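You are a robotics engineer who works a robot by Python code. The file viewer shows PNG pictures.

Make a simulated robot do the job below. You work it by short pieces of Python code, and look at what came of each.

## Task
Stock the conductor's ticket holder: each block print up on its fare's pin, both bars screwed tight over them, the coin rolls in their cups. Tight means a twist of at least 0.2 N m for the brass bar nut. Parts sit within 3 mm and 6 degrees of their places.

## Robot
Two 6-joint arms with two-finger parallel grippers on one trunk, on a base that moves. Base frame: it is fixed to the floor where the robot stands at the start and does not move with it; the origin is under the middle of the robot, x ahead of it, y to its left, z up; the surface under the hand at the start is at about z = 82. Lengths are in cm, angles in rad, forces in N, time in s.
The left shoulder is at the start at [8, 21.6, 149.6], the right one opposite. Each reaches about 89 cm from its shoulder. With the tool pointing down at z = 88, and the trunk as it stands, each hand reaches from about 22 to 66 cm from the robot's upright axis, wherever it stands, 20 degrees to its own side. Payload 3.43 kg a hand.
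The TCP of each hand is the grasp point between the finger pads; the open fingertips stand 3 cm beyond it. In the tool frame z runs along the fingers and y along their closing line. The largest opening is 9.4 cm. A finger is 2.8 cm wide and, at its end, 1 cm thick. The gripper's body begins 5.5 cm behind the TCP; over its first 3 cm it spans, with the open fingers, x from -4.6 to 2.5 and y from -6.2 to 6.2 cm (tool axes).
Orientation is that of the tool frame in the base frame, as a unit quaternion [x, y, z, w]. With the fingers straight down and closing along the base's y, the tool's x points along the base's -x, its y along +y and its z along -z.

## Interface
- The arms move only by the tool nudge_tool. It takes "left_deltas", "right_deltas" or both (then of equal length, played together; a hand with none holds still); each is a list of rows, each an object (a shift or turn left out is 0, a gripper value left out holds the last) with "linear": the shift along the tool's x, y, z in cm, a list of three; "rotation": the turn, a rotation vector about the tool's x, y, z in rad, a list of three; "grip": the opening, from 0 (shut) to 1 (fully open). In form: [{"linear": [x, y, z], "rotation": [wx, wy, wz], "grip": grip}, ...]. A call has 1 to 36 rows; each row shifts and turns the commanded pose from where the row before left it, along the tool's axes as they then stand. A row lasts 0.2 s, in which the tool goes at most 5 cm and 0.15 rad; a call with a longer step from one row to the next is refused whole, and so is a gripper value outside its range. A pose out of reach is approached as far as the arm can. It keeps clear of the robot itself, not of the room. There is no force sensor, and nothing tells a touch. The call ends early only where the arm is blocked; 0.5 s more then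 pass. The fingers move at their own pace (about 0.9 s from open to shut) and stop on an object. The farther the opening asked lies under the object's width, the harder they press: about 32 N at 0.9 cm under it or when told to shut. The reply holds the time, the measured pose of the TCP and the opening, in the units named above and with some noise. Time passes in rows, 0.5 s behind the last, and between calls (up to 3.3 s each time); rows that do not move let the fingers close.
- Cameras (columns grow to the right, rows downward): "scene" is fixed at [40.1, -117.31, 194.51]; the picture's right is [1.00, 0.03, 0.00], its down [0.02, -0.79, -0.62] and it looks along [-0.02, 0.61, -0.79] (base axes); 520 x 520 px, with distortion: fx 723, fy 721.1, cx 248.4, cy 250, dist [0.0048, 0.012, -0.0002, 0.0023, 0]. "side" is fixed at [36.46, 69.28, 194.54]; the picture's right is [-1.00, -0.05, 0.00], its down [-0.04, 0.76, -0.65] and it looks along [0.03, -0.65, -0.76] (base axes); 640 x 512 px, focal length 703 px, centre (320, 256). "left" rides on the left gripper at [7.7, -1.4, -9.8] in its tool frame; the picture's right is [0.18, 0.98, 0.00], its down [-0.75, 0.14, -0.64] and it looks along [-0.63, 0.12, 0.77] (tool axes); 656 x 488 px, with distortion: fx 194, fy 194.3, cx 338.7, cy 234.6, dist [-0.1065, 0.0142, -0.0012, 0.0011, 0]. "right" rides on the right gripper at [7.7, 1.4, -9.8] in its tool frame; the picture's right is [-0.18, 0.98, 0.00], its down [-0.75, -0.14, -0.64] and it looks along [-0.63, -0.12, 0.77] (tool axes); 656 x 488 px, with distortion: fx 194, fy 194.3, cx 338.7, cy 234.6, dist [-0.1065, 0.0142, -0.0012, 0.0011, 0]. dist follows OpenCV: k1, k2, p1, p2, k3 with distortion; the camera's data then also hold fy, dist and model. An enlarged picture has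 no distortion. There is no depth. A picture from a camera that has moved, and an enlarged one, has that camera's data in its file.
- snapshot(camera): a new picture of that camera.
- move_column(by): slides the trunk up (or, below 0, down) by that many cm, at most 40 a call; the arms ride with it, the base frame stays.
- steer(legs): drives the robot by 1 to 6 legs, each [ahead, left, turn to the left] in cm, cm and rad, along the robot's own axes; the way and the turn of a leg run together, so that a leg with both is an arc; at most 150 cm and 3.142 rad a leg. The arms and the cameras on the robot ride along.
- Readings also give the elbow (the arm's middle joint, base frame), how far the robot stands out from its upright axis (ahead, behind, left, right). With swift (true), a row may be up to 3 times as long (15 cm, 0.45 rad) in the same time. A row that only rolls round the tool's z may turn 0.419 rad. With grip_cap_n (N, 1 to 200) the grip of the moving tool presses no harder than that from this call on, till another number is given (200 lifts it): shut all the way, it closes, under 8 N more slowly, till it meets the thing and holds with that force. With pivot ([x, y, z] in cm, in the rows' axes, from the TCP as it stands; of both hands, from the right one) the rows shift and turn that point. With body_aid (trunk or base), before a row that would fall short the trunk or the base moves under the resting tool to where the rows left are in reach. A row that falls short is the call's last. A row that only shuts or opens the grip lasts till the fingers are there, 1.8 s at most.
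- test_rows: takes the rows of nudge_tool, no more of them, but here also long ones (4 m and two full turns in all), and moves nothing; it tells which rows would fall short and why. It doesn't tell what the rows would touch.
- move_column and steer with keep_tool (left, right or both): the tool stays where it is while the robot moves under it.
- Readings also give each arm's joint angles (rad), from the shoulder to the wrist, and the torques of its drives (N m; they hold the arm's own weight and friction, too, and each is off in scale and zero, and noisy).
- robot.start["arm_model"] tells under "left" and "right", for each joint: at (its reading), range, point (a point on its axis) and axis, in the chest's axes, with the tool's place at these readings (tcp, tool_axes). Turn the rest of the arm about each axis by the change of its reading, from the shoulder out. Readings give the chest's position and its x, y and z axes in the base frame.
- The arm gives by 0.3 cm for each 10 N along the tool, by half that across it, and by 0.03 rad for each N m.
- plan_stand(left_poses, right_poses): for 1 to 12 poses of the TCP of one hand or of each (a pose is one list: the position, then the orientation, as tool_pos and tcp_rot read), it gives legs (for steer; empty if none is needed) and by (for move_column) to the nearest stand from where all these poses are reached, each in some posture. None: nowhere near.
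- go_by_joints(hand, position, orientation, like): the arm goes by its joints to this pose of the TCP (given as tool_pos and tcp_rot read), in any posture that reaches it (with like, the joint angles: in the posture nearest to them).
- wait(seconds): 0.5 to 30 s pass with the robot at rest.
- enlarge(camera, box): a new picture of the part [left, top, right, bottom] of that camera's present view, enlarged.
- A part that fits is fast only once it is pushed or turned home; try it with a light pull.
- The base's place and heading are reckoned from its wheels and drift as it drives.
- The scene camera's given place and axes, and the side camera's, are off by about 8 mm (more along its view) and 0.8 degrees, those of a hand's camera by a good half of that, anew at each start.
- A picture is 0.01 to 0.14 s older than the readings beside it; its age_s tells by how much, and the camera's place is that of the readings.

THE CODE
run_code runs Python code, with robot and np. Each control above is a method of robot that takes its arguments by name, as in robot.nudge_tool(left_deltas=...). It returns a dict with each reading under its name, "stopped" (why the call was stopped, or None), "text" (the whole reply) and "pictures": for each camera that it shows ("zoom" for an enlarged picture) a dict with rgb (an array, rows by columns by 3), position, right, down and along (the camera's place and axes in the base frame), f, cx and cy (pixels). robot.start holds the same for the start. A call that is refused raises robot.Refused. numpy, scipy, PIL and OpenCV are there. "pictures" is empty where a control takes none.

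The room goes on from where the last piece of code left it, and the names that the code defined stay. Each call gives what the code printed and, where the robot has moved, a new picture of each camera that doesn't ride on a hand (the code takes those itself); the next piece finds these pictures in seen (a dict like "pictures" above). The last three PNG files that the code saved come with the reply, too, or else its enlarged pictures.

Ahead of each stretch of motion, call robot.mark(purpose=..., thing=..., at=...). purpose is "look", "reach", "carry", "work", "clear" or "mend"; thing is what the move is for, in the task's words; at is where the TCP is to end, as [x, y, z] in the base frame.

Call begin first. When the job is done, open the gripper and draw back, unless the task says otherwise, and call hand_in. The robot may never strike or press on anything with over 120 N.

Request:
begin()

```text
The code runs in /workdir/runs/start0.
t: 0.0
left_tool_pos: [53.01, -4.73, 104.57]
left_tcp_rot: [0.0, 1.0, 0.0, 0.001]
left_finger_gap: 9.41
left_joint angles: [-0.531, 0.501, 0.0, 1.365, 0.0, -1.866, 0.531]
left_joint torques: [-0.42, 14.45, -1.19, 5.32, 0.11, -0.13, 0.02]
left_elbow: [25.88, 11.04, 119.54]
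right_tool_pos: [40.64, -49.23, 104.73]
right_tcp_rot: [0.0, 1.0, 0.0, 0.001]
right_finger_gap: 9.41
right_joint angles: [0.703, 0.244, 0.0, 1.759, 0.0, -2.004, -0.703]
right_joint torques: [-0.39, 13.61, 0.94, 7.26, -0.1, 0.03, 0.01]
right_elbow: [17.58, -29.35, 115.26]
trunk travel left (down, up): [-82.7, 1.3]
robot x, y, heading: [0.2, -0.11, -0.001]
stands out: [58.2, 33.2, 31.1, 55.4]
chest position: [0.09, 0.07, 149.54]
chest axes: [[1.0, 0.0, -0.0002], [0.0, 1.0, 0.0001], [0.0002, -0.0001, 1.0]]
at 0 s; pictures: scene, side
```

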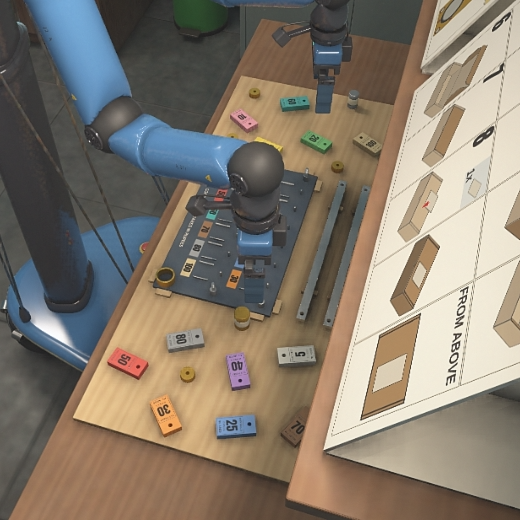

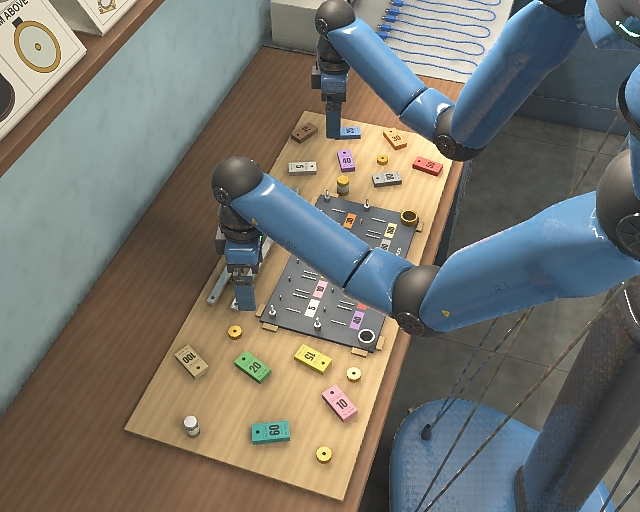

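```python
from PIL import Image
import cv2, json
print(robot.start.keys())
print(robot.start['arm_model'])
def save(p,name): Image.fromarray(p['rgb']).save(name)
r=robot.snapshot(camera='left'); print(r.keys()); print(r['text']); pl=r['pictures']['left']; print({k:v for k,v in pl.items() if k!='rgb'})
save(pl,'l.png')
r=robot.snapshot(camera='right'); pr=r['pictures']['right']; save(pr,'r.png')
r=robot.enlarge(camera='scene',box=[130,140,390,350]); print(r['text']); z=r['pictures']['zoom']; print({k:v for k,v in z.items() if k!='rgb'}, z['rgb'].shape); save(z,'z.png')
```

```text
dict_keys(['stopped', 'text', 't', 'left_tool_pos', 'left_tcp_rot', 'left_finger_gap', 'left_joint angles', 'left_joint torques', 'left_elbow', 'right_tool_pos', 'right_tcp_rot', 'right_finger_gap', 'right_joint angles', 'right_joint torques', 'right_elbow', 'trunk travel left (down, up)', 'robot x, y, heading', 'stands out', 'chest position', 'chest axes', 'pictures', 'arm_model'])
{'left': {'at': [-0.53075, 0.50091, 0.0, 1.36485, 0.0, -1.86576, 0.53075], 'range': [[-1.8675, 1.8675], [-1.15192, 2.16421], [0.0, 0.0], [0.03491, 2.56563], [-2.86234, 2.86234], [-2.00713, 2.00713], [-3.00197, 3.00197]], 'point': [[7.97, 21.58, 10.21], [7.97, 21.58, 0.02], [12.47, 18.94, -9.52], [25.79, 11.12, -29.99], [35.1, 5.66, -30.57], [52.92, -4.8, -24.29], [52.92, -4.8, -31.29]], 'axis': [[-0.0002, 0.0001, 1.0], [-0.5062, -0.8624, 0.0], [0.0, 0.0, 0.0], [-0.5062, -0.8624, 0.0], [-0.8251, 0.4843, -0.291], [-0.5062, -0.8624, 0.0], [-0.0003, 0.0001, 1.0]], 'slides': [False, False, False, False, False, False, False], 'tcp': [52.92, -4.8, -44.79], 'tool_axes': [[-1.0, 0.0, -0.0003], [0.0, 1.0, -0.0001], [0.0003, -0.0001, -1.0]]}, 'right': {'at': [0.70354, 0.24435, 0.0, 1.75912, 0.0, -2.00329, -0.70354], 'range': [[-1.8675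, 1.8675], [-1.15192, 2.16421], [0.0, 0.0], [0.03491, 2.56563], [-2.86234, 2.86234], [-2.00713, 2.00713], [-3.00197, 3.00197]], 'point': [[7.97, -21.54, 10.21], [7.97, -21.55, 0.03], [9.98, -23.25, -10.52], [17.4, -29.54, -34.24], [25.62, -36.51, -33.34], [40.57, -49.2, -24.28], [40.57, -49.2, -31.28]], 'axis': [[0.0002, -0.0001, -1.0], [-0.6469, -0.7626, -0.0001], [0.0, 0.0, 0.0], [-0.6469, -0.7626, -0.0001], [0.6923, -0.5872, 0.4194], [-0.6469, -0.7626, 0.0], [0.0002, -0.0002, -1.0]], 'slides': [False, False, False, False, False, False, False], 'tcp': [40.57, -49.2, -44.78], 'tool_axes': [[-1.0, 0.0, -0.0002], [0.0, 1.0, -0.0002], [0.0002, -0.0002, -1.0]]}}
dict_keys(['stopped', 'text', 'taken', 'pictures'])
taken
{'position': array([ 45.29,  -6.29, 114.45]), 'right': array([-0.185 ,  0.9827, -0.0012]), 'down': array([0.7533, 0.1425, 0.642 ]), 'along': array([ 0.6311,  0.1179, -0.7667]), 'f': 194.0, 'cx': 338.7, 'cy': 234.6, 'fy': 194.3, 'dist': array([-0.1065,  0.0142, -0.0012,  0.0011,  0.    ]), 'model': 'radial', 'age_s': 0.022}
2.00 times; it has an f, cx and cy of its own
{'position': array([  40.1 , -117.31,  194.51]), 'right': array([0.9996, 0.0278, 0.    ]), 'down': array([ 0.0219, -0.7882, -0.6151]), 'along': array([-0.0171,  0.6149, -0.7885]), 'f': 1446.5, 'cx': 237.0, 'cy': 269.9, 'age_s': 0.101} (520, 520, 3)
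at 0 s; pictures: l.png, r.png, z.png
```

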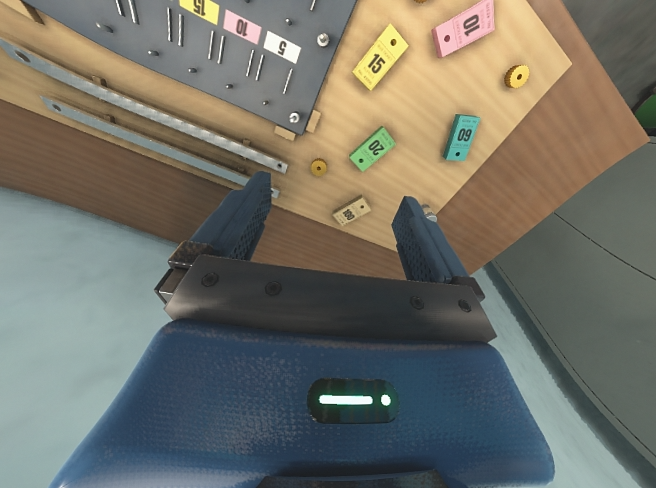

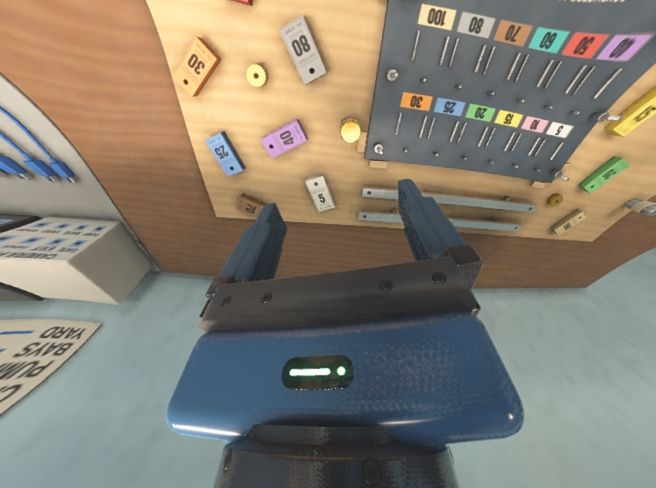

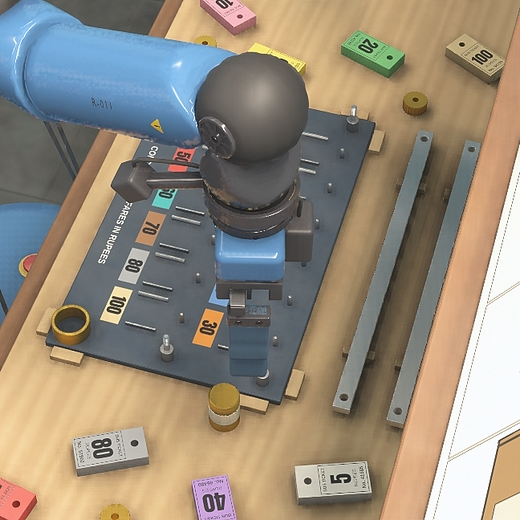

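```python
def zoom(cam,box,name=None):
    z=robot.enlarge(camera=cam,box=box)['pictures']['zoom']
    if name: save(z,name)
    return z
z1=zoom('right',[340,0,656,240],'z1.png'); print(z1['rgb'].shape, {k:v for k,v in z1.items() if k!='rgb'})
z2=zoom('side',[220,250,400,400],'z2.png')
z3=zoom('side',[280,160,440,280],'z3.png')
```

```text
(489, 656, 3) {'position': array([ 32.99, -47.82, 114.44]), 'right': array([ 1.845e-01,  9.828e-01, -7.000e-04]), 'down': array([ 0.7546, -0.1413,  0.6407]), 'along': array([ 0.6297, -0.1187, -0.7677]), 'f': 320.1, 'cx': 3.2, 'cy': 475.7, 'age_s': 0.031}
at 0 s; pictures: z1.png, z2.png, z3.png
```

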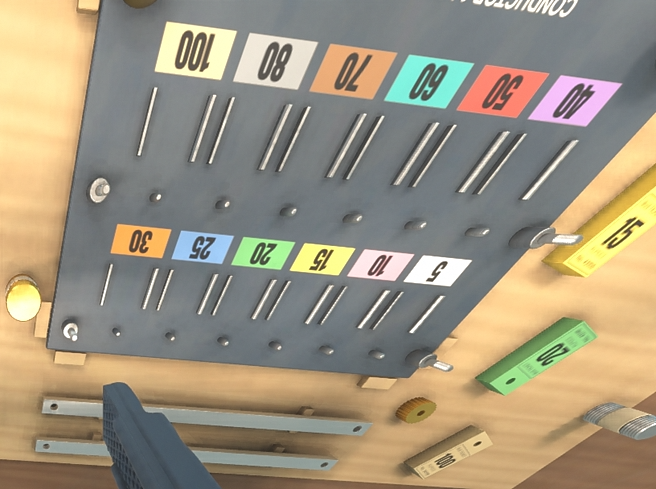

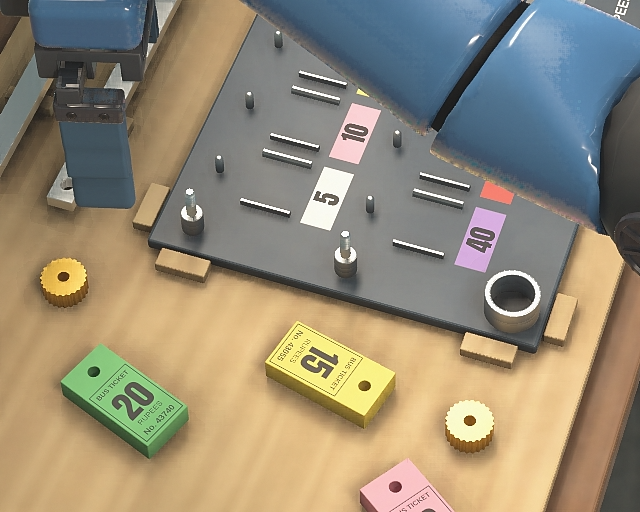

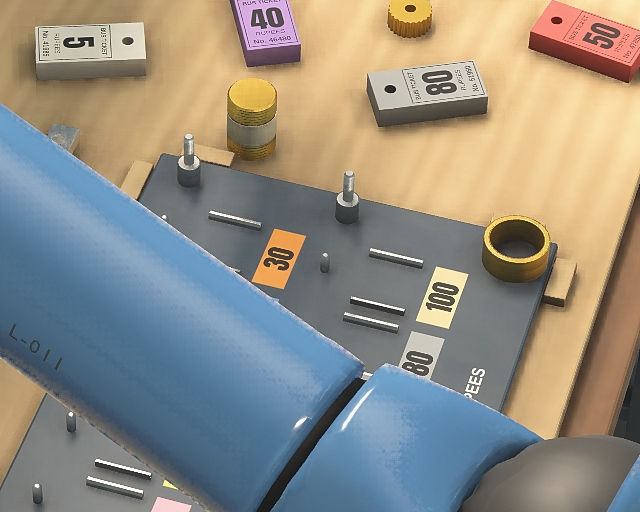

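```python
z1=zoom('side',[160,310,380,486],'z1.png')
z2=zoom('side',[280,100,460,244],'z2.png')
z3=zoom('scene',[90,260,330,500],'z3.png')
```

```text
at 0 s; pictures: z1.png, z2.png, z3.png
```

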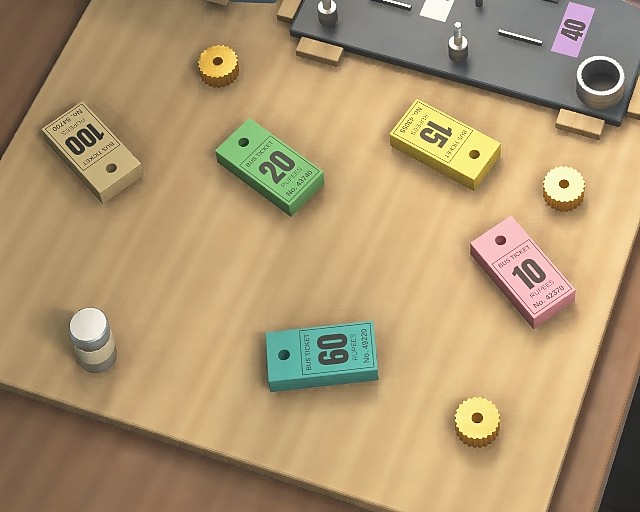

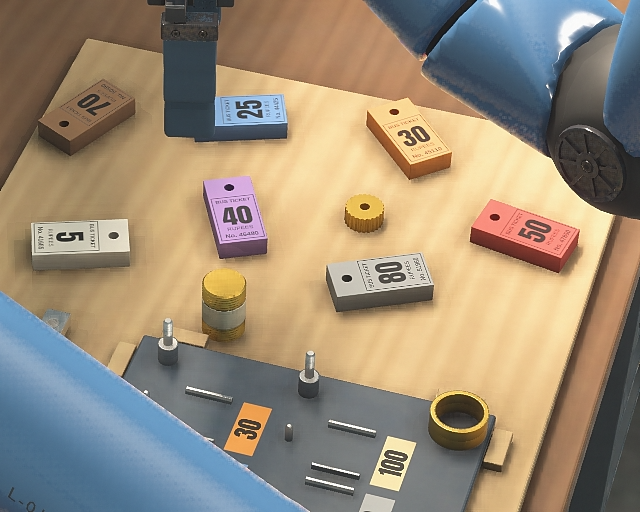

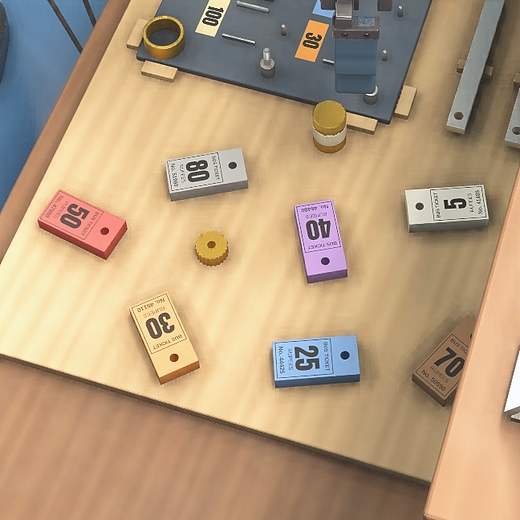

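```python
z1=zoom('scene',[250,165,420,335],'z1.png')
z2=zoom('scene',[215,60,400,245],'z2.png')
z3=zoom('left',[0,0,400,230],'z3.png')
```

```text
at 0 s; pictures: z1.png, z2.png, z3.png
```

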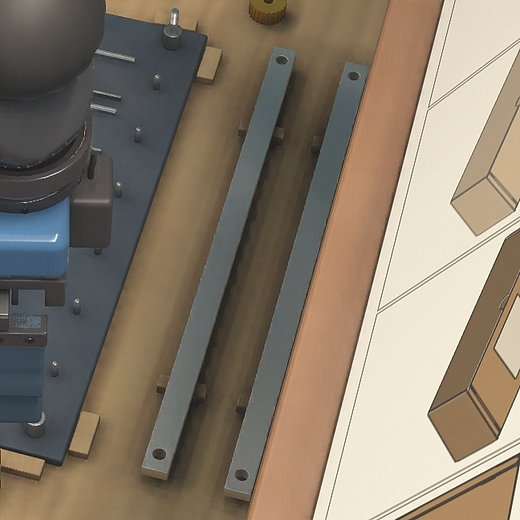

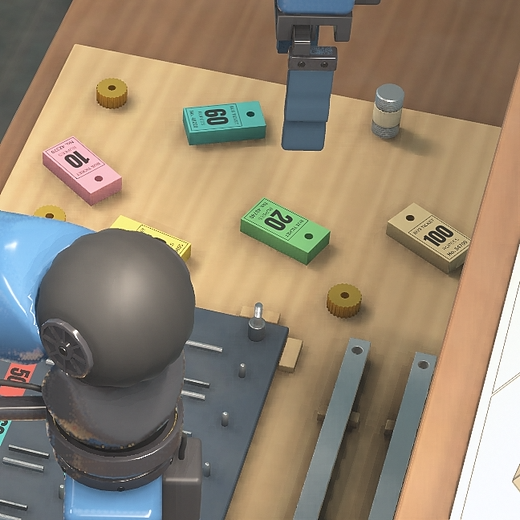

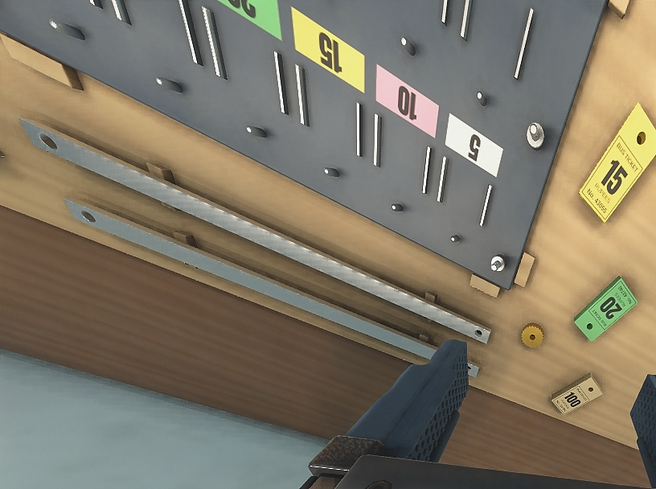

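```python
import pickle, os
from scipy.spatial.transform import Rotation as Rot
from scipy.optimize import least_squares
from PIL import ImageDraw
np.set_printoptions(precision=3,suppress=True,linewidth=150)
def camR(p): return np.array([p['right'],p['down'],p['along']],float).T
def orth(R):
    u,s,vt=np.linalg.svd(R); return u@vt
def proj(p,X):
    X=np.asarray(X,float); sh=X.shape[:-1]
    c=(X.reshape(-1,3)-p['position'])@orth(camR(p))
    x=c[:,0]/c[:,2]; y=c[:,1]/c[:,2]
    if 'dist' in p:
        k1,k2,p1,p2,k3=p['dist']; r2=x*x+y*y; d=1+k1*r2+k2*r2*r2+k3*r2**3
        x,y=x*d+2*p1*x*y+p2*(r2+2*x*x), y*d+p1*(r2+2*y*y)+2*p2*x*y
    uv=np.stack([p['f']*x+p['cx'],p.get('fy',p['f'])*y+p['cy']],-1)
    uv[c[:,2]<=0]=-1e4
    return uv.reshape(sh+(2,))
def normpt(p,uv):
    uv=np.asarray(uv,float).reshape(-1,2)
    xd=(uv[:,0]-p['cx'])/p['f']; yd=(uv[:,1]-p['cy'])/p.get('fy',p['f'])
    x,y=xd.copy(),yd.copy()
    if 'dist' in p:
        k1,k2,p1,p2,k3=p['dist']
        for i in range(60):
            r2=x*x+y*y; d=1+k1*r2+k2*r2*r2+k3*r2**3
            x,y=(xd-2*p1*x*y-p2*(r2+2*x*x))/d,(yd-p1*(r2+2*y*y)-2*p2*x*y)/d
    return np.stack([x,y,np.ones_like(x)],-1)
def ray(p,uv):
    d=normpt(p,uv)@orth(camR(p)).T
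    return d/np.linalg.norm(d,axis=1,keepdims=True)
def onz(p,uv,z):
    d=ray(p,uv); t=(z-p['position'][2])/d[:,2]
    return np.squeeze(p['position']+d*t[:,None])
def tri(obs):
    A=np.zeros((3,3)); b=np.zeros(3)
    for p,uv in obs:
        d=ray(p,uv)[0]; M=np.eye(3)-np.outer(d,d); A+=M; b+=M@p['position']
    X=np.linalg.solve(A,b)
    return X,[float(np.linalg.norm(np.cross(X-p['position'],ray(p,uv)[0]))) for p,uv in obs]
S0=robot.start['pictures']
for k in S0: print(k,{a:b for a,b in S0[k].items() if a!='rgb'})
sc=S0['scene']; sd=S0['side']
# rough triangulations
pts={'h80':((199,336),(377,180)),'nut_r':((188,372),(382,158)),'h50':((140,367),(419,161)),'h60':((306,101),(258,432)),'nutfar':((255,91),(324,454))}
for k,(a,b) in pts.items(): print(k,tri([(sc,a),(sd,b)]))
```

```text
scene {'position': array([  40.1 , -117.31,  194.51]), 'right': array([1.   , 0.028, 0.   ]), 'down': array([ 0.022, -0.788, -0.615]), 'along': array([-0.017,  0.615, -0.788]), 'f': 723.0, 'cx': 248.4, 'cy': 250.0, 'fy': 721.1, 'dist': array([ 0.005,  0.012, -0.   ,  0.002,  0.   ]), 'model': 'radial', 'age_s': 0.101}
right {'position': array([ 32.99, -47.82, 114.44]), 'right': array([ 0.184,  0.983, -0.001]), 'down': array([ 0.755, -0.141,  0.641]), 'along': array([ 0.63 , -0.119, -0.768]), 'f': 194.0, 'cx': 338.7, 'cy': 234.6, 'fy': 194.3, 'dist': array([-0.106,  0.014, -0.001,  0.001,  0.   ]), 'model': 'radial', 'age_s': 0.031}
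left {'position': array([ 45.29,  -6.29, 114.45]), 'right': array([-0.185,  0.983, -0.001]), 'down': array([0.753, 0.142, 0.642]), 'along': array([ 0.631,  0.118, -0.767]), 'f': 194.0, 'cx': 338.7, 'cy': 234.6, 'fy': 194.3, 'dist': array([-0.106,  0.014, -0.001,  0.001,  0.   ]), 'model': 'radial', 'age_s': 0.022}
side {'position': array([ 36.46,  69.28, 194.54]), 'right': array([-0.999, -0.048,  0.   ]), 'down': array([-0.036,  0.757, -0.653]), 'along': array([ 0.031, -0.652, -0.758]), 'f': 703.4, 'cx': 320.0, 'cy': 256.0, 'age_s': 0.099}
h80 (array([ 29.223, -50.248,  83.141]), [0.17040056714020013, 0.17040056714019472])
nut_r (array([ 27.935, -57.652,  83.381]), [0.08672837416483145, 0.08672837416482865])
h50 (array([ 19.391, -56.923,  83.42 ]), [0.24574408482012777, 0.24574408482012502])
h60 (array([49.81 , 13.893, 83.213]), [0.023150898600084475, 0.02315089860007772])
nutfar (array([38.089, 17.303, 83.096]), [0.19323154098210382, 0.19323154098209963])
at 0 s; pictures: none, as the robot has not moved
```

```python
import time
SZ={'scene':(520,520),'side':(640,512),'left':(656,488),'right':(656,488)}
def tiles(cam,box,zf):
    W,H=SZ[cam]; w=W/zf; h=H/zf
    nx=max(1,int(np.ceil((box[2]-box[0]-w)/(w*0.85)))+1); ny=max(1,int(np.ceil((box[3]-box[1]-h)/(h*0.85)))+1)
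    out=[]
    for y in np.linspace(box[1],box[3]-h,ny):
        for x in np.linspace(box[0],box[2]-w,nx):
            out.append(zoom(cam,[int(x),int(y),int(x+w),int(y+h)]))
    return out
def ortho(pics,O,ex,ey,w,h,res):
    # O = 3D point of pixel (0,0); ex, ey unit vectors; res cm/px
    uu,vv=np.meshgrid(np.arange(w),np.arange(h))
    X=np.array(O)+uu[...,None]*res*np.array(ex)+vv[...,None]*res*np.array(ey)
    acc=np.zeros((h,w,3),np.uint8); best=np.zeros((h,w))
    for p in pics:
        uv=proj(p,X).astype(np.float32); H,W=p['rgb'].shape[:2]
        m=np.minimum(np.minimum(uv[...,0],W-1-uv[...,0]),np.minimum(uv[...,1],H-1-uv[...,1]))
        if (m>0).sum()==0: continue
        im=cv2.remap(p['rgb'],uv[...,0],uv[...,1],cv2.INTER_CUBIC)
        k=m>best; acc[k]=im[k]; best[k]=m[k]
    return acc
def top(pics,xr,yr,z,res,grid=5):
    # picture: right = -y, up = +x
    w=int((yr[1]-yr[0])/res); h=int((xr[1]-xr[0])/res)
    a=ortho(pics,[xr[1],yr[1],z],[0,-1,0],[-1,0,0],w,h,res)
    im=Image.fromarray(a); d=ImageDraw.Draw(im)
    if grid:
        for x in np.arange(np.ceil(xr[0]/grid)*grid,xr[1],grid):
            v=(xr[1]-x)/res; d.line([0,v,8,v],fill=(255,0,0)); d.text((10,v-5),'%g'%x,fill=(255,0,0))
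            for y in np.arange(np.ceil(yr[0]/grid)*grid,yr[1],grid):
                u=(yr[1]-y)/res; d.line([u-2,v,u+2,v],fill=(255,0,0)); d.line([u,v-2,u,v+2],fill=(255,0,0))
        for y in np.arange(np.ceil(yr[0]/grid)*grid,yr[1],grid):
            u=(yr[1]-y)/res; d.line([u,0,u,8],fill=(255,0,0)); d.text((u-6,10),'%g'%y,fill=(255,0,0))
    return im
t0=time.time()
T0={}
T0['scene']=tiles('scene',[80,70,400,470],5)
T0['side']=tiles('side',[140,105,460,490],5)
T0['left']=tiles('left',[0,0,580,260],4)
T0['right']=tiles('right',[160,0,656,250],4)
print({k:len(v) for k,v in T0.items()},time.time()-t0)
pickle.dump(T0,open('T0.pkl','wb'))
top(T0['scene'],(10,70),(-75,25),83.2,0.07).save('a.png')
top(T0['side'],(10,70),(-75,25),83.2,0.07).save('b.png')
top(T0['right'],(10,70),(-75,25),83.2,0.07).save('c.png')
```

```text
{'scene': 20, 'side': 15, 'left': 12, 'right': 12} 42.915424823760986
at 0 s; pictures: a.png, b.png, c.png
```

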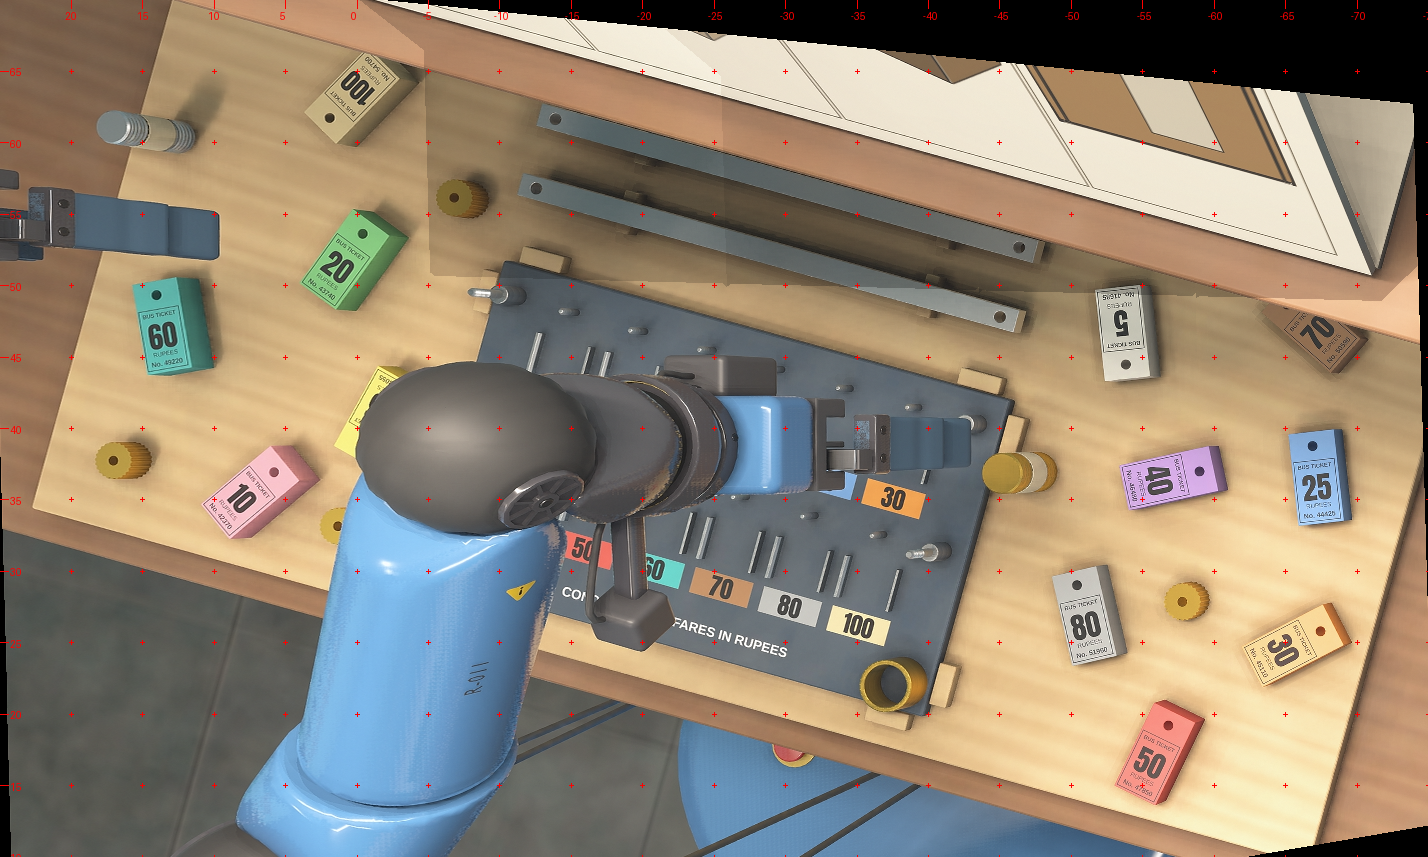

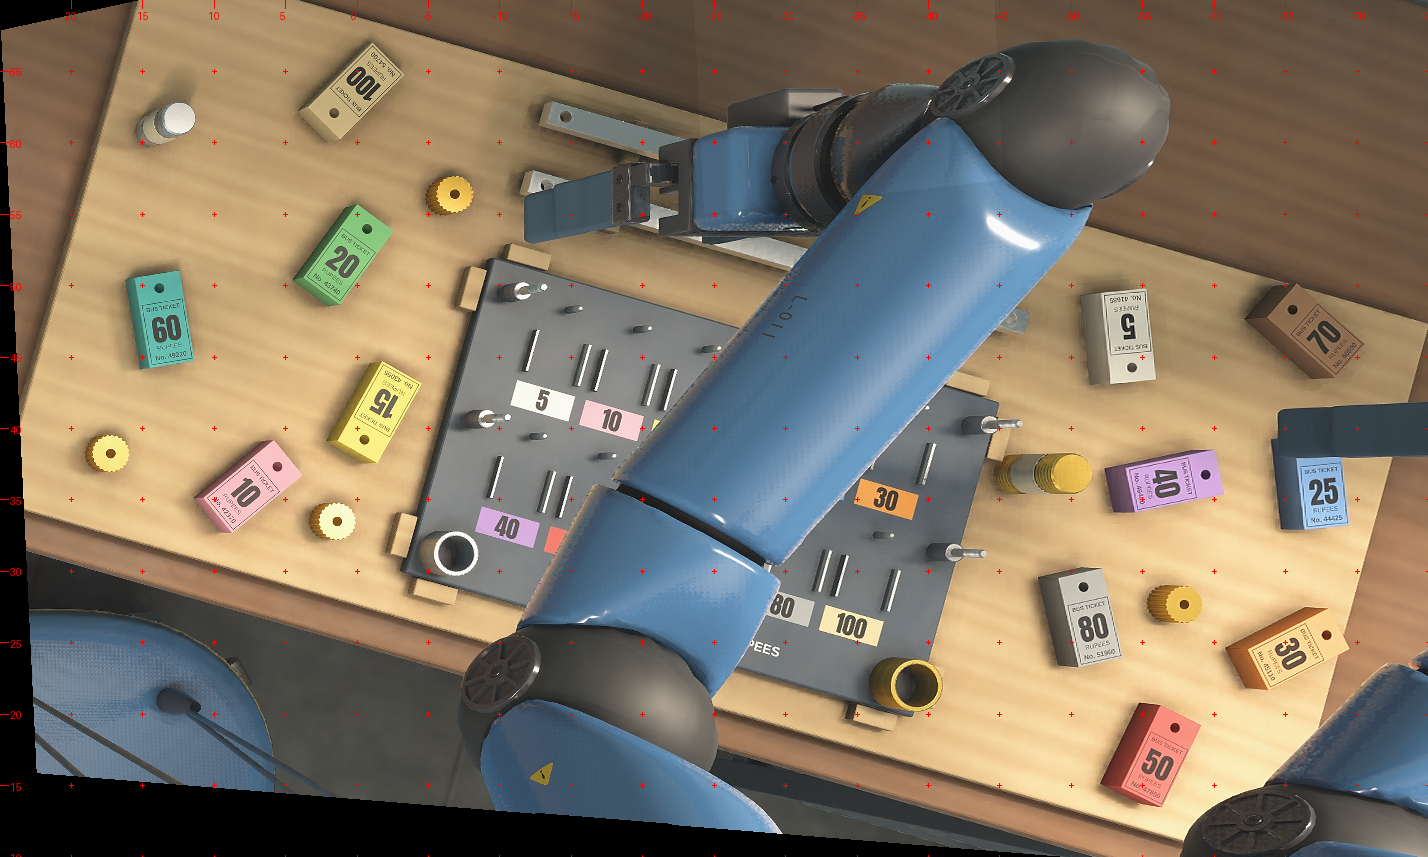

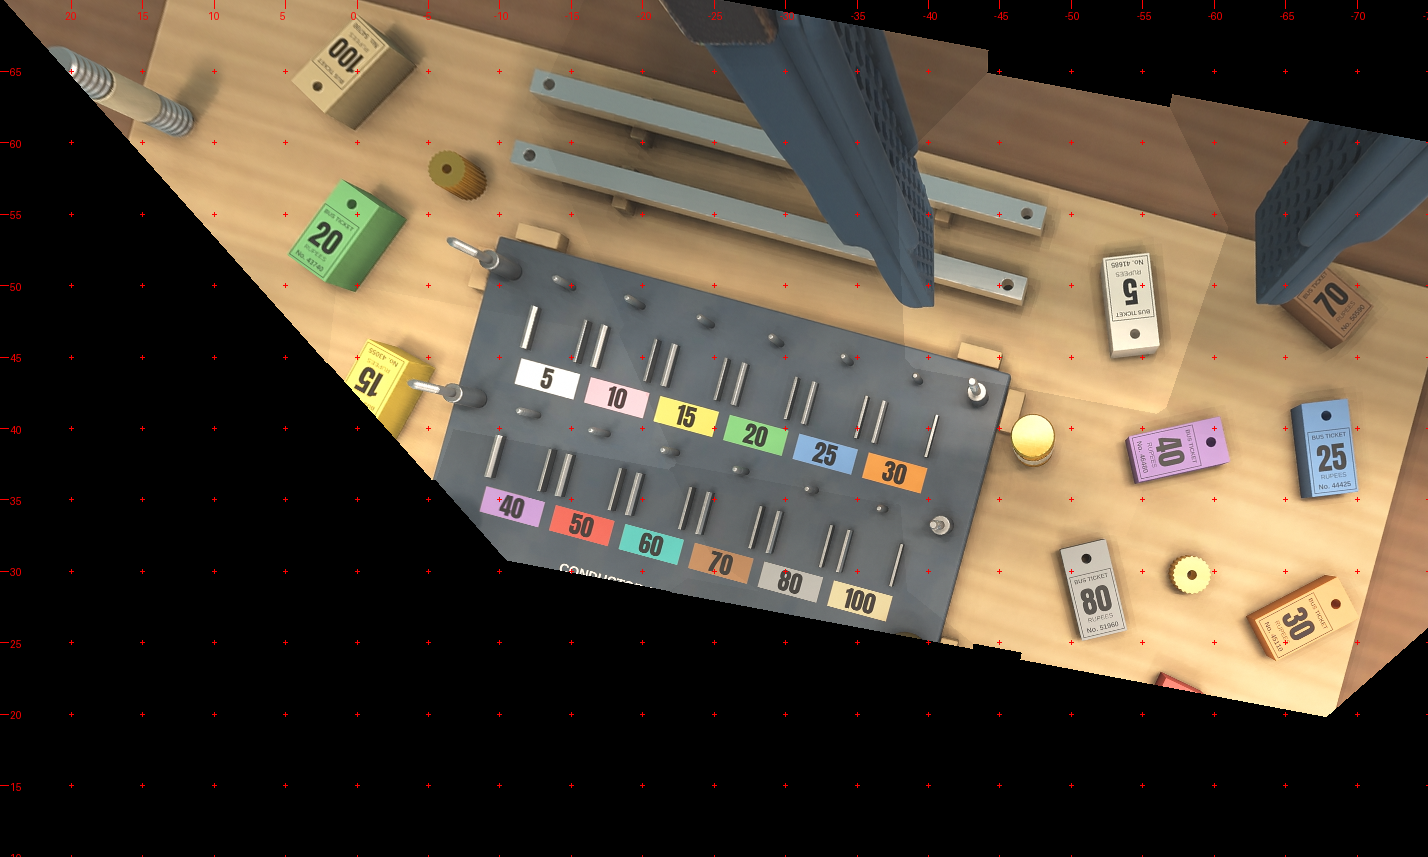

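```python
top(T0['left'],(10,70),(-75,25),83.2,0.07).save('c.png')
for k in ['left','right']:
    P=np.array([p['position'] for p in T0[k]]); print(k,P.mean(0),P.std(0), np.array([p['along'] for p in T0[k]]).std(0)*1000)
print([ (p['f'],p['cx'],p['cy']) for p in T0['right']])
r=robot.snapshot(camera='right'); print(r)if False else None
help(robot)
```

```text
left [ 45.29  -6.29 114.45] [0. 0. 0.] [0. 0. 0.]
right [ 32.99 -47.82 114.44] [0. 0. 0.] [0. 0. 0.]
[(543.0, 662.7, 814.8), (573.0, 281.5, 832.8), (551.3, -96.1, 821.2), (582.3, -511.2, 864.0), (606.6, 689.7, 641.5), (668.4, 276.0, 657.0), (598.2, -125.8, 639.7), (562.3, -479.1, 624.1), (666.0, 706.5, 423.8), (735.4, 273.4, 428.0), (636.9, -139.8, 419.8), (557.8, -472.6, 401.5)]
Help on Robot in module __main__ object:

class Robot(builtins.object)
 |  Methods defined here:
 |
 |  __getattr__(self, name)
 |
 |  __init__(self)
 |      Initialize self.  See help(type(self)) for accurate signature.
 |
 |  ----------------------------------------------------------------------
 |  Data descriptors defined here:
 |
 |  __dict__
 |      dictionary for instance variables
 |
 |  __weakref__
 |      list of weak references to the object
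 |
 |  ----------------------------------------------------------------------
 |  Data and other attributes defined here:
 |
 |  Refused = <class '__main__.Refused'>
at 0 s; pictures: c.png
```

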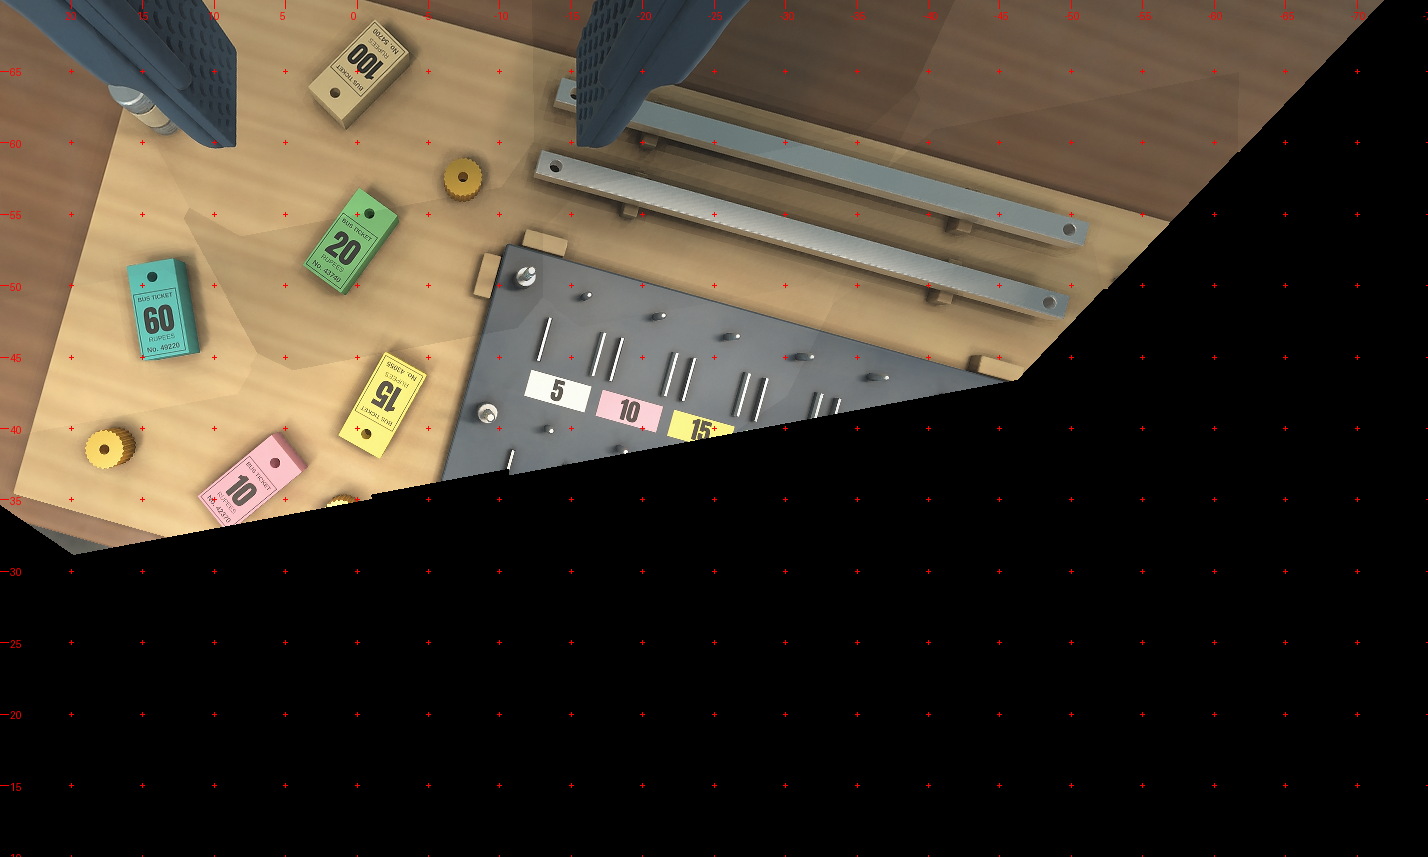

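```python
zl=zoom('left',[180,130,500,330],'z1.png')
zs=zoom('side',[195,225,302,325],'z2.png')
zc=zoom('scene',[205,220,305,320],'z3.png')
# shelf edge: planes through the edge lines seen by both fixed cameras
def plane(p,a,b):
    d=ray(p,[a,b]); n=np.cross(d[0],d[1]); n/=np.linalg.norm(n); return n,n@p['position']
n1,c1=plane(sc,(287,497),(418,0))
for a,b in [((0,168),(160,0)),((0,183),(172,0))]:
    n2,c2=plane(sd,a,b)
    for y in (-60,-30,0):
        print(y,np.linalg.solve([n1,n2,[0,1,0]],[c1,c2,y]))
```

```text
-60 [ 52.752 -60.    142.339]
-30 [ 60.734 -30.    143.145]
0 [ 68.717   0.    143.951]
-60 [ 52.667 -60.    140.598]
-30 [ 60.657 -30.    141.549]
0 [ 68.647   0.    142.5  ]
at 0 s; pictures: z1.png, z2.png, z3.png
```

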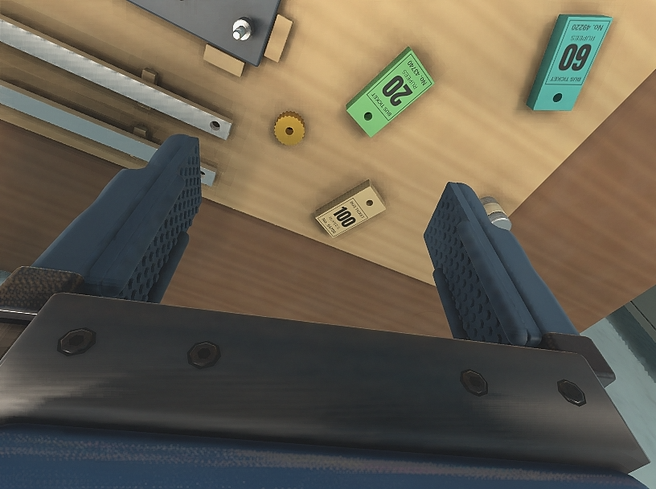

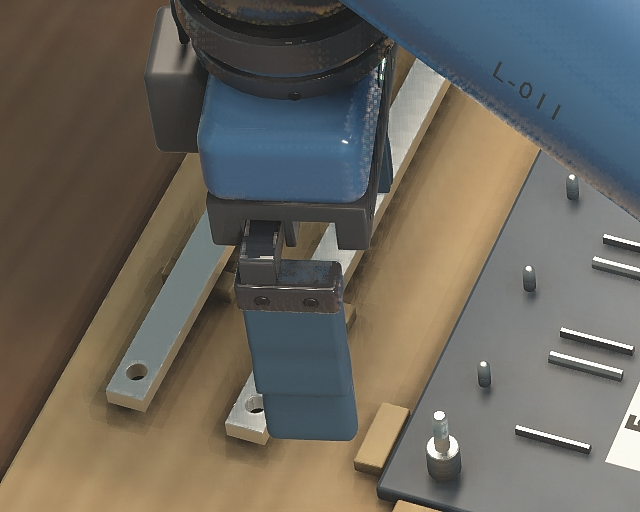

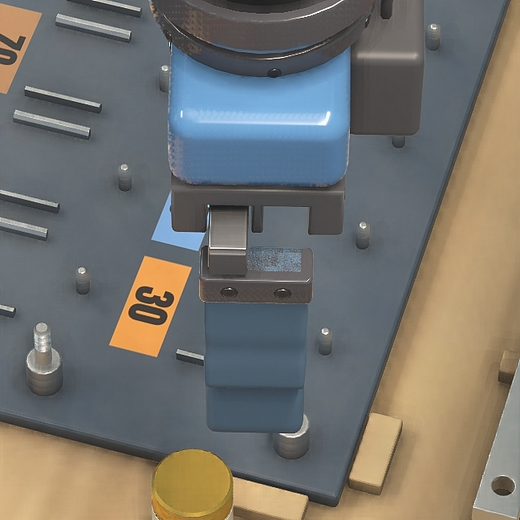

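```python
from scipy.ndimage import map_coordinates, gaussian_filter, gaussian_filter1d
def patch(pics,C,half,res,ang=0):
    ex=np.array([np.sin(ang),-np.cos(ang),0]); ey=np.array([-np.cos(ang),-np.sin(ang),0])
    n=int(2*half/res)+1
    O=np.array(C,float)-ex*half-ey*half
    # best single picture if it covers all
    cs=np.array([O,O+ex*2*half,O+ey*2*half,O+(ex+ey)*2*half]); bm=-1e9
    for p in pics:
        uv=proj(p,cs); H,W=p['rgb'].shape[:2]
        m=min(uv.min(),W-1-uv[:,0].max(),H-1-uv[:,1].max())
        if m>bm: bm=m; bp=p
    im=ortho([bp] if bm>0 else pics,O,ex,ey,n,n,res)
    return im,(lambda uv: O+np.asarray(uv)[...,0:1]*res*ex+np.asarray(uv)[...,1:2]*res*ey)
def fitcircle(im,c,r0,r1,sign=1,it=3,rfix=None):
    f=gaussian_filter(im.astype(float),(1,1,0)); c=np.array(c,float)
    th=np.linspace(0,2*np.pi,72,endpoint=False)
    for k in range(it):
        rs=np.arange(r0,r1,0.5)
        xs=c[0]+np.cos(th)[:,None]*rs; ys=c[1]+np.sin(th)[:,None]*rs
        pr=np.stack([map_coordinates(f[...,j],[ys,xs],order=1) for j in range(3)],-1)
        g=np.gradient(pr,axis=1)
        g=np.linalg.norm(g,axis=2) if sign==0 else sign*g.sum(2)
        i=g.argmax(1).clip(1,len(rs)-2); a=np.arange(len(th))
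        den=g[a,i-1]-2*g[a,i]+g[a,i+1]; off=np.where(np.abs(den)>1e-9,0.5*(g[a,i-1]-g[a,i+1])/np.where(den==0,1,den),0).clip(-1,1)
        rr=rs[i]+off*0.5
        P=np.stack([c[0]+np.cos(th)*rr,c[1]+np.sin(th)*rr],1)
        s=least_squares(lambda v:np.linalg.norm(P-v[:2],axis=1)-(rfix or v[2]),[c[0],c[1],np.median(rr)],loss='cauchy',f_scale=0.6)
        c=s.x[:2]; R=rfix or s.x[2]
        if k>=0: w=max(3,R*0.25) if k==0 else max(2.5,R*0.12); r0,r1=R-w,R+w
    return c,R,np.median(np.abs(s.fun))
def hole(pics,C,res=0.02,half=1.0,rr=(0.2,0.55),sign=1):
    im,back=patch(pics,C,half,res); n=im.shape[0]
    c,R,e=fitcircle(im,(n//2,n//2),rr[0]/res,rr[1]/res,sign)
    v=im.copy(); cv2.circle(v,(int(c[0]*16),int(c[1]*16)),int(R*16),(255,0,0),1,cv2.LINE_AA,4)
    return back(c),R*res,e*res,v
def fitrect(im,c,ang,hw,hh,rng,mode='edge',frac=0.8,sides=(0,1,2,3),fix=False):
    # ang: direction of the rect's first axis in the picture; returns c,ang,hw,hh
    f=gaussian_filter(im.astype(float),(1,1,0)); v=np.array([c[0],c[1],ang,hw,hh],float)
    for k in range(3):
        a=np.array([np.cos(v[2]),np.sin(v[2])]); b=np.array([-a[1],a[0]]); Ps=[]; ids=[]
        for s,(n,t,dn,dt) in enumerate([(a,b,v[3],v[4]),(-a,b,v[3],v[4]),(b,a,v[4],v[3]),(-b,a,v[4],v[3])]):
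            if s not in sides: continue
            ts=np.linspace(-dt*frac,dt*frac,30); rs=np.arange(-rng,rng,0.5)
            Q=v[:2]+ts[:,None,None]*t+(dn+rs)[None,:,None]*n
            pr=np.stack([map_coordinates(f[...,j],[Q[...,1],Q[...,0]],order=1) for j in range(3)],-1)
            if mode=='edge': g=np.linalg.norm(np.gradient(pr,axis=1),axis=2)
            else: g=gaussian_filter1d(pr.sum(2),2,axis=1,order=2,mode='nearest')
            i=g.argmax(1).clip(1,len(rs)-2); q=np.arange(len(ts))
            den=g[q,i-1]-2*g[q,i]+g[q,i+1]; off=(0.5*(g[q,i-1]-g[q,i+1])/np.where(np.abs(den)<1e-9,1,den)).clip(-1,1)
            Ps.append(v[:2]+ts[:,None]*t+(dn+rs[i]+off*0.5)[:,None]*n); ids+= [s]*len(ts)
        P=np.concatenate(Ps); ids=np.array(ids)
        def F(w):
            a=np.array([np.cos(w[2]),np.sin(w[2])]); b=np.array([-a[1],a[0]]); d=P-w[:2]
            w3,w4=(hw,hh) if fix else (w[3],w[4])
            return np.choose(ids,[d@a-w3,-d@a-w3,d@b-w4,-d@b-w4])
        s=least_squares(F,v,loss='cauchy',f_scale=0.7); v=s.x; rng=max(3,rng*0.5)
    return v,np.median(np.abs(s.fun))
def drawrect(im,v,col=(255,0,0)):
    a=np.array([np.cos(v[2]),np.sin(v[2])]); b=np.array([-a[1],a[0]])
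    P=np.array([v[:2]+i*a*v[3]+j*b*v[4] for i,j in((1,1),(1,-1),(-1,-1),(-1,1))])
    cv2.polylines(im,[(P*16).astype(np.int32)],True,col,1,cv2.LINE_AA,4); return P
def sheet(ims,nc,name):
    h=max(i.shape[0] for i in ims); w=max(i.shape[1] for i in ims); nr=-(-len(ims)//nc)
    a=np.zeros((nr*h,nc*w,3),np.uint8)
    for k,i in enumerate(ims): a[k//nc*h:k//nc*h+i.shape[0],k%nc*w:k%nc*w+i.shape[1]]=i
    Image.fromarray(a).save(name)
H0={'scene':{'100':(329,118),'20':(362,233),'60':(156,295),'10':(274,472),'nA':(113,461),'nB':(454,198),'5':(1126,364),'40':(1199,471),'25':(1312,446),'80':(1077,585),'nD':(1182,602),'30':(1320,631),'50':(1168,725),'b1L':(536,188),'b1R':(1000,317),'b2L':(555,119),'b2R':(1019,247)},
'side':{'100':(334,113),'20':(367,229),'60':(159,288),'10':(277,467),'15':(364,439),'nA':(110,453),'nB':(455,194),'nC':(337,521),'5':(1132,368),'40':(1205,475),'80':(1083,587),'nD':(1184,604),'30':(1326,635),'50':(1175,728),'70':(1294,310),'b2L':(566,116)},
'right':{'100':(317,86),'20':(351,204),'nB':(446,169),'5':(1135,334),'40':(1211,442),'25':(1326,415),'80':(1086,559),'nD':(1192,575),'30':(1336,604),'b1L':(529,155),'b1R':(1007,284),'b2L':(549,84),'b2R':(1027,213)},
'left':{'100':(335,93),'20':(369,213),'60':(152,277),'10':(275,463),'15':(366,434),'nA':(104,449),'nB':(463,177),'b1L':(556,166),'b1R':(1049,302),'b2R':(1069,229)}}
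L0={'scene':{'30':(893,498),'70':(721,587),'80':(789,607),'100':(858,626)},
'side':{'5':(543,401),'10':(611,420),'40':(507,527),'30':(886,498),'100':(851,626)},
'right':{'5':(547,379),'10':(617,398),'15':(686,416),'20':(755,435),'25':(825,454),'30':(894,473),'40':(512,507),'50':(582,526),'60':(651,545),'70':(720,563),'80':(790,582),'100':(860,601)},
'left':{'5':(558,391),'10':(629,411)}}
OB0={}; ims=[]; ims2=[]
for cam in H0:
    OB0[cam]={}
    for k,(u,v) in H0[cam].items():
        X,R,e,im=hole(T0[cam],[70-v*.07,25-u*.07,83.2]); OB0[cam]['h'+k]=X; ims.append(im)
        print(cam,k,X[:2],round(R,3),round(e,3),end=' | ')
    print()
    for k,(u,v) in L0[cam].items():
        im,back=patch(T0[cam],[70-v*.07,25-u*.07,83.2],2.6,0.02,np.radians(-15.2)); n=im.shape[0]//2
        w,e=fitrect(im,(n,n),0,2.1/.02,0.95/.02,12); P=drawrect(im,w); ims2.append(im[60:200])
        OB0[cam]['L'+k]=back(w[:2]); print(cam,k,np.degrees(w[2]).round(2),w[3:]*.04,round(e,2),end=' | ')
    print()
sheet(ims,12,'a.png'); sheet(ims2,5,'b.png')
```

```text
scene 100 [61.78   1.954] 0.344 0.006 | scene 20 [53.669 -0.356] 0.344 0.003 | scene 60 [49.379 14.078] 0.345 0.003 | scene 10 [36.98  5.85] 0.339 0.003 | scene nA [37.787 17.096] 0.334 0.004 | scene nB [56.192 -6.763] 0.336 0.002 | scene 5 [ 44.518 -53.777] 0.346 0.001 | scene 40 [ 37.034 -58.932] 0.345 0.001 | scene 25 [ 38.81  -66.845] 0.345 0.002 | scene 80 [ 29.068 -50.355] 0.344 0.002 | scene nD [ 27.906 -57.727] 0.338 0.001 | scene 30 [ 25.842 -67.406] 0.342 0.001 | scene 50 [ 19.245 -56.753] 0.343 0.001 | scene b1L [ 56.833 -12.514] 0.404 0.008 | scene b1R [ 47.842 -44.962] 0.411 0.004 | scene b2L [ 61.686 -13.849] 0.408 0.005 | scene b2R [ 52.706 -46.303] 0.409 0.004 | 
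scene 30 0.3 [4.212 1.826] 0.05 | scene 70 0.37 [4.22 1.83] 0.1 | scene 80 0.34 [4.207 1.825] 0.06 | scene 100 0.38 [4.207 1.826] 0.07 | 
side 100 [62.124  1.64 ] 0.344 0.004 | side 20 [54.007 -0.667] 0.343 0.003 | side 60 [49.868 13.881] 0.344 0.003 | side 10 [37.374  5.615] 0.342 0.002 | side 15 [39.259 -0.476] 0.342 0.002 | side nA [38.288 17.278] 0.334 0.002 | side nB [56.443 -6.807] 0.333 0.002 | side nC [33.534  1.425] 0.331 0.003 | side 5 [ 44.308 -54.209] 0.342 0.003 | side 40 [ 36.804 -59.366] 0.338 0.005 | side 80 [ 28.943 -50.811] 0.338 0.006 | side nD [ 27.713 -57.869] 0.333 0.005 | side 30 [ 25.576 -67.835] 0.336 0.004 | side 50 [ 19.085 -57.22 ] 0.335 0.003 | side 70 [ 48.359 -65.45 ] 0.341 0.005 | side b2L [ 61.858 -14.582] 0.407 0.007 | 
side 5 0.81 [4.226 1.824] 0.1 | side 10 0.75 [4.228 1.819] 0.14 | side 40 0.74 [4.23  1.821] 0.11 | side 30 0.71 [4.229 1.821] 0.14 | side 100 0.72 [4.23  1.823] 0.17 | 
right 100 [63.991  2.805] 0.337 0.005 | right 20 [55.738  0.406] 0.342 0.007 | right nB [58.208 -6.239] 0.331 0.004 | right 5 [ 46.668 -54.414] 0.347 0.003 | right 40 [ 39.089 -59.738] 0.346 0.002 | right 25 [ 40.936 -67.805] 0.348 0.002 | right 80 [ 30.927 -51.017] 0.346 0.002 | right nD [ 29.787 -58.406] 0.337 0.002 | right 30 [ 27.748 -68.473] 0.345 0.002 | right b1L [ 59.152 -12.035] 0.408 0.007 | right b1R [ 50.107 -45.497] 0.415 0.006 | right b2L [ 64.123 -13.396] 0.406 0.01 | right b2R [ 55.083 -46.851] 0.41 0.005 | 
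right 5 -0.0 [4.268 1.848] 0.05 | right 10 -0.04 [4.264 1.844] 0.06 | right 15 -0.01 [4.262 1.841] 0.03 | right 20 -0.03 [4.261 1.84 ] 0.02 | right 25 -0.04 [4.261 1.838] 0.04 | right 30 -0.04 [4.26 1.84] 0.04 | right 40 0.01 [4.254 1.844] 0.04 | right 50 -0.02 [4.277 1.846] 0.03 | right 60 -0.01 [4.264 1.84 ] 0.02 | right 70 -0.02 [4.274 1.849] 0.04 | right 80 -0.02 [4.263 1.842] 0.02 | right 100 -0.01 [4.256 1.839] 0.05 | 
left 100 [63.543  1.576] 0.361 0.003 | left 20 [55.092 -0.823] 0.359 0.002 | left 60 [50.658 14.377] 0.36 0.003 | left 10 [37.633  5.777] 0.36 0.001 | left 15 [39.643 -0.604] 0.358 0.002 | left nA [38.571 17.727] 0.35 0.002 | left nB [57.648 -7.378] 0.35 0.001 | left b1L [ 58.401 -13.886] 0.43 0.008 | left b1R [ 48.821 -48.417] 0.428 0.012 | left b2R [ 53.95 -49.81] 0.429 0.009 | 
left 5 0.46 [4.378 1.887] 0.03 | left 10 0.45 [4.391 1.887] 0.04 |
at 0 s; pictures: a.png, b.png
```

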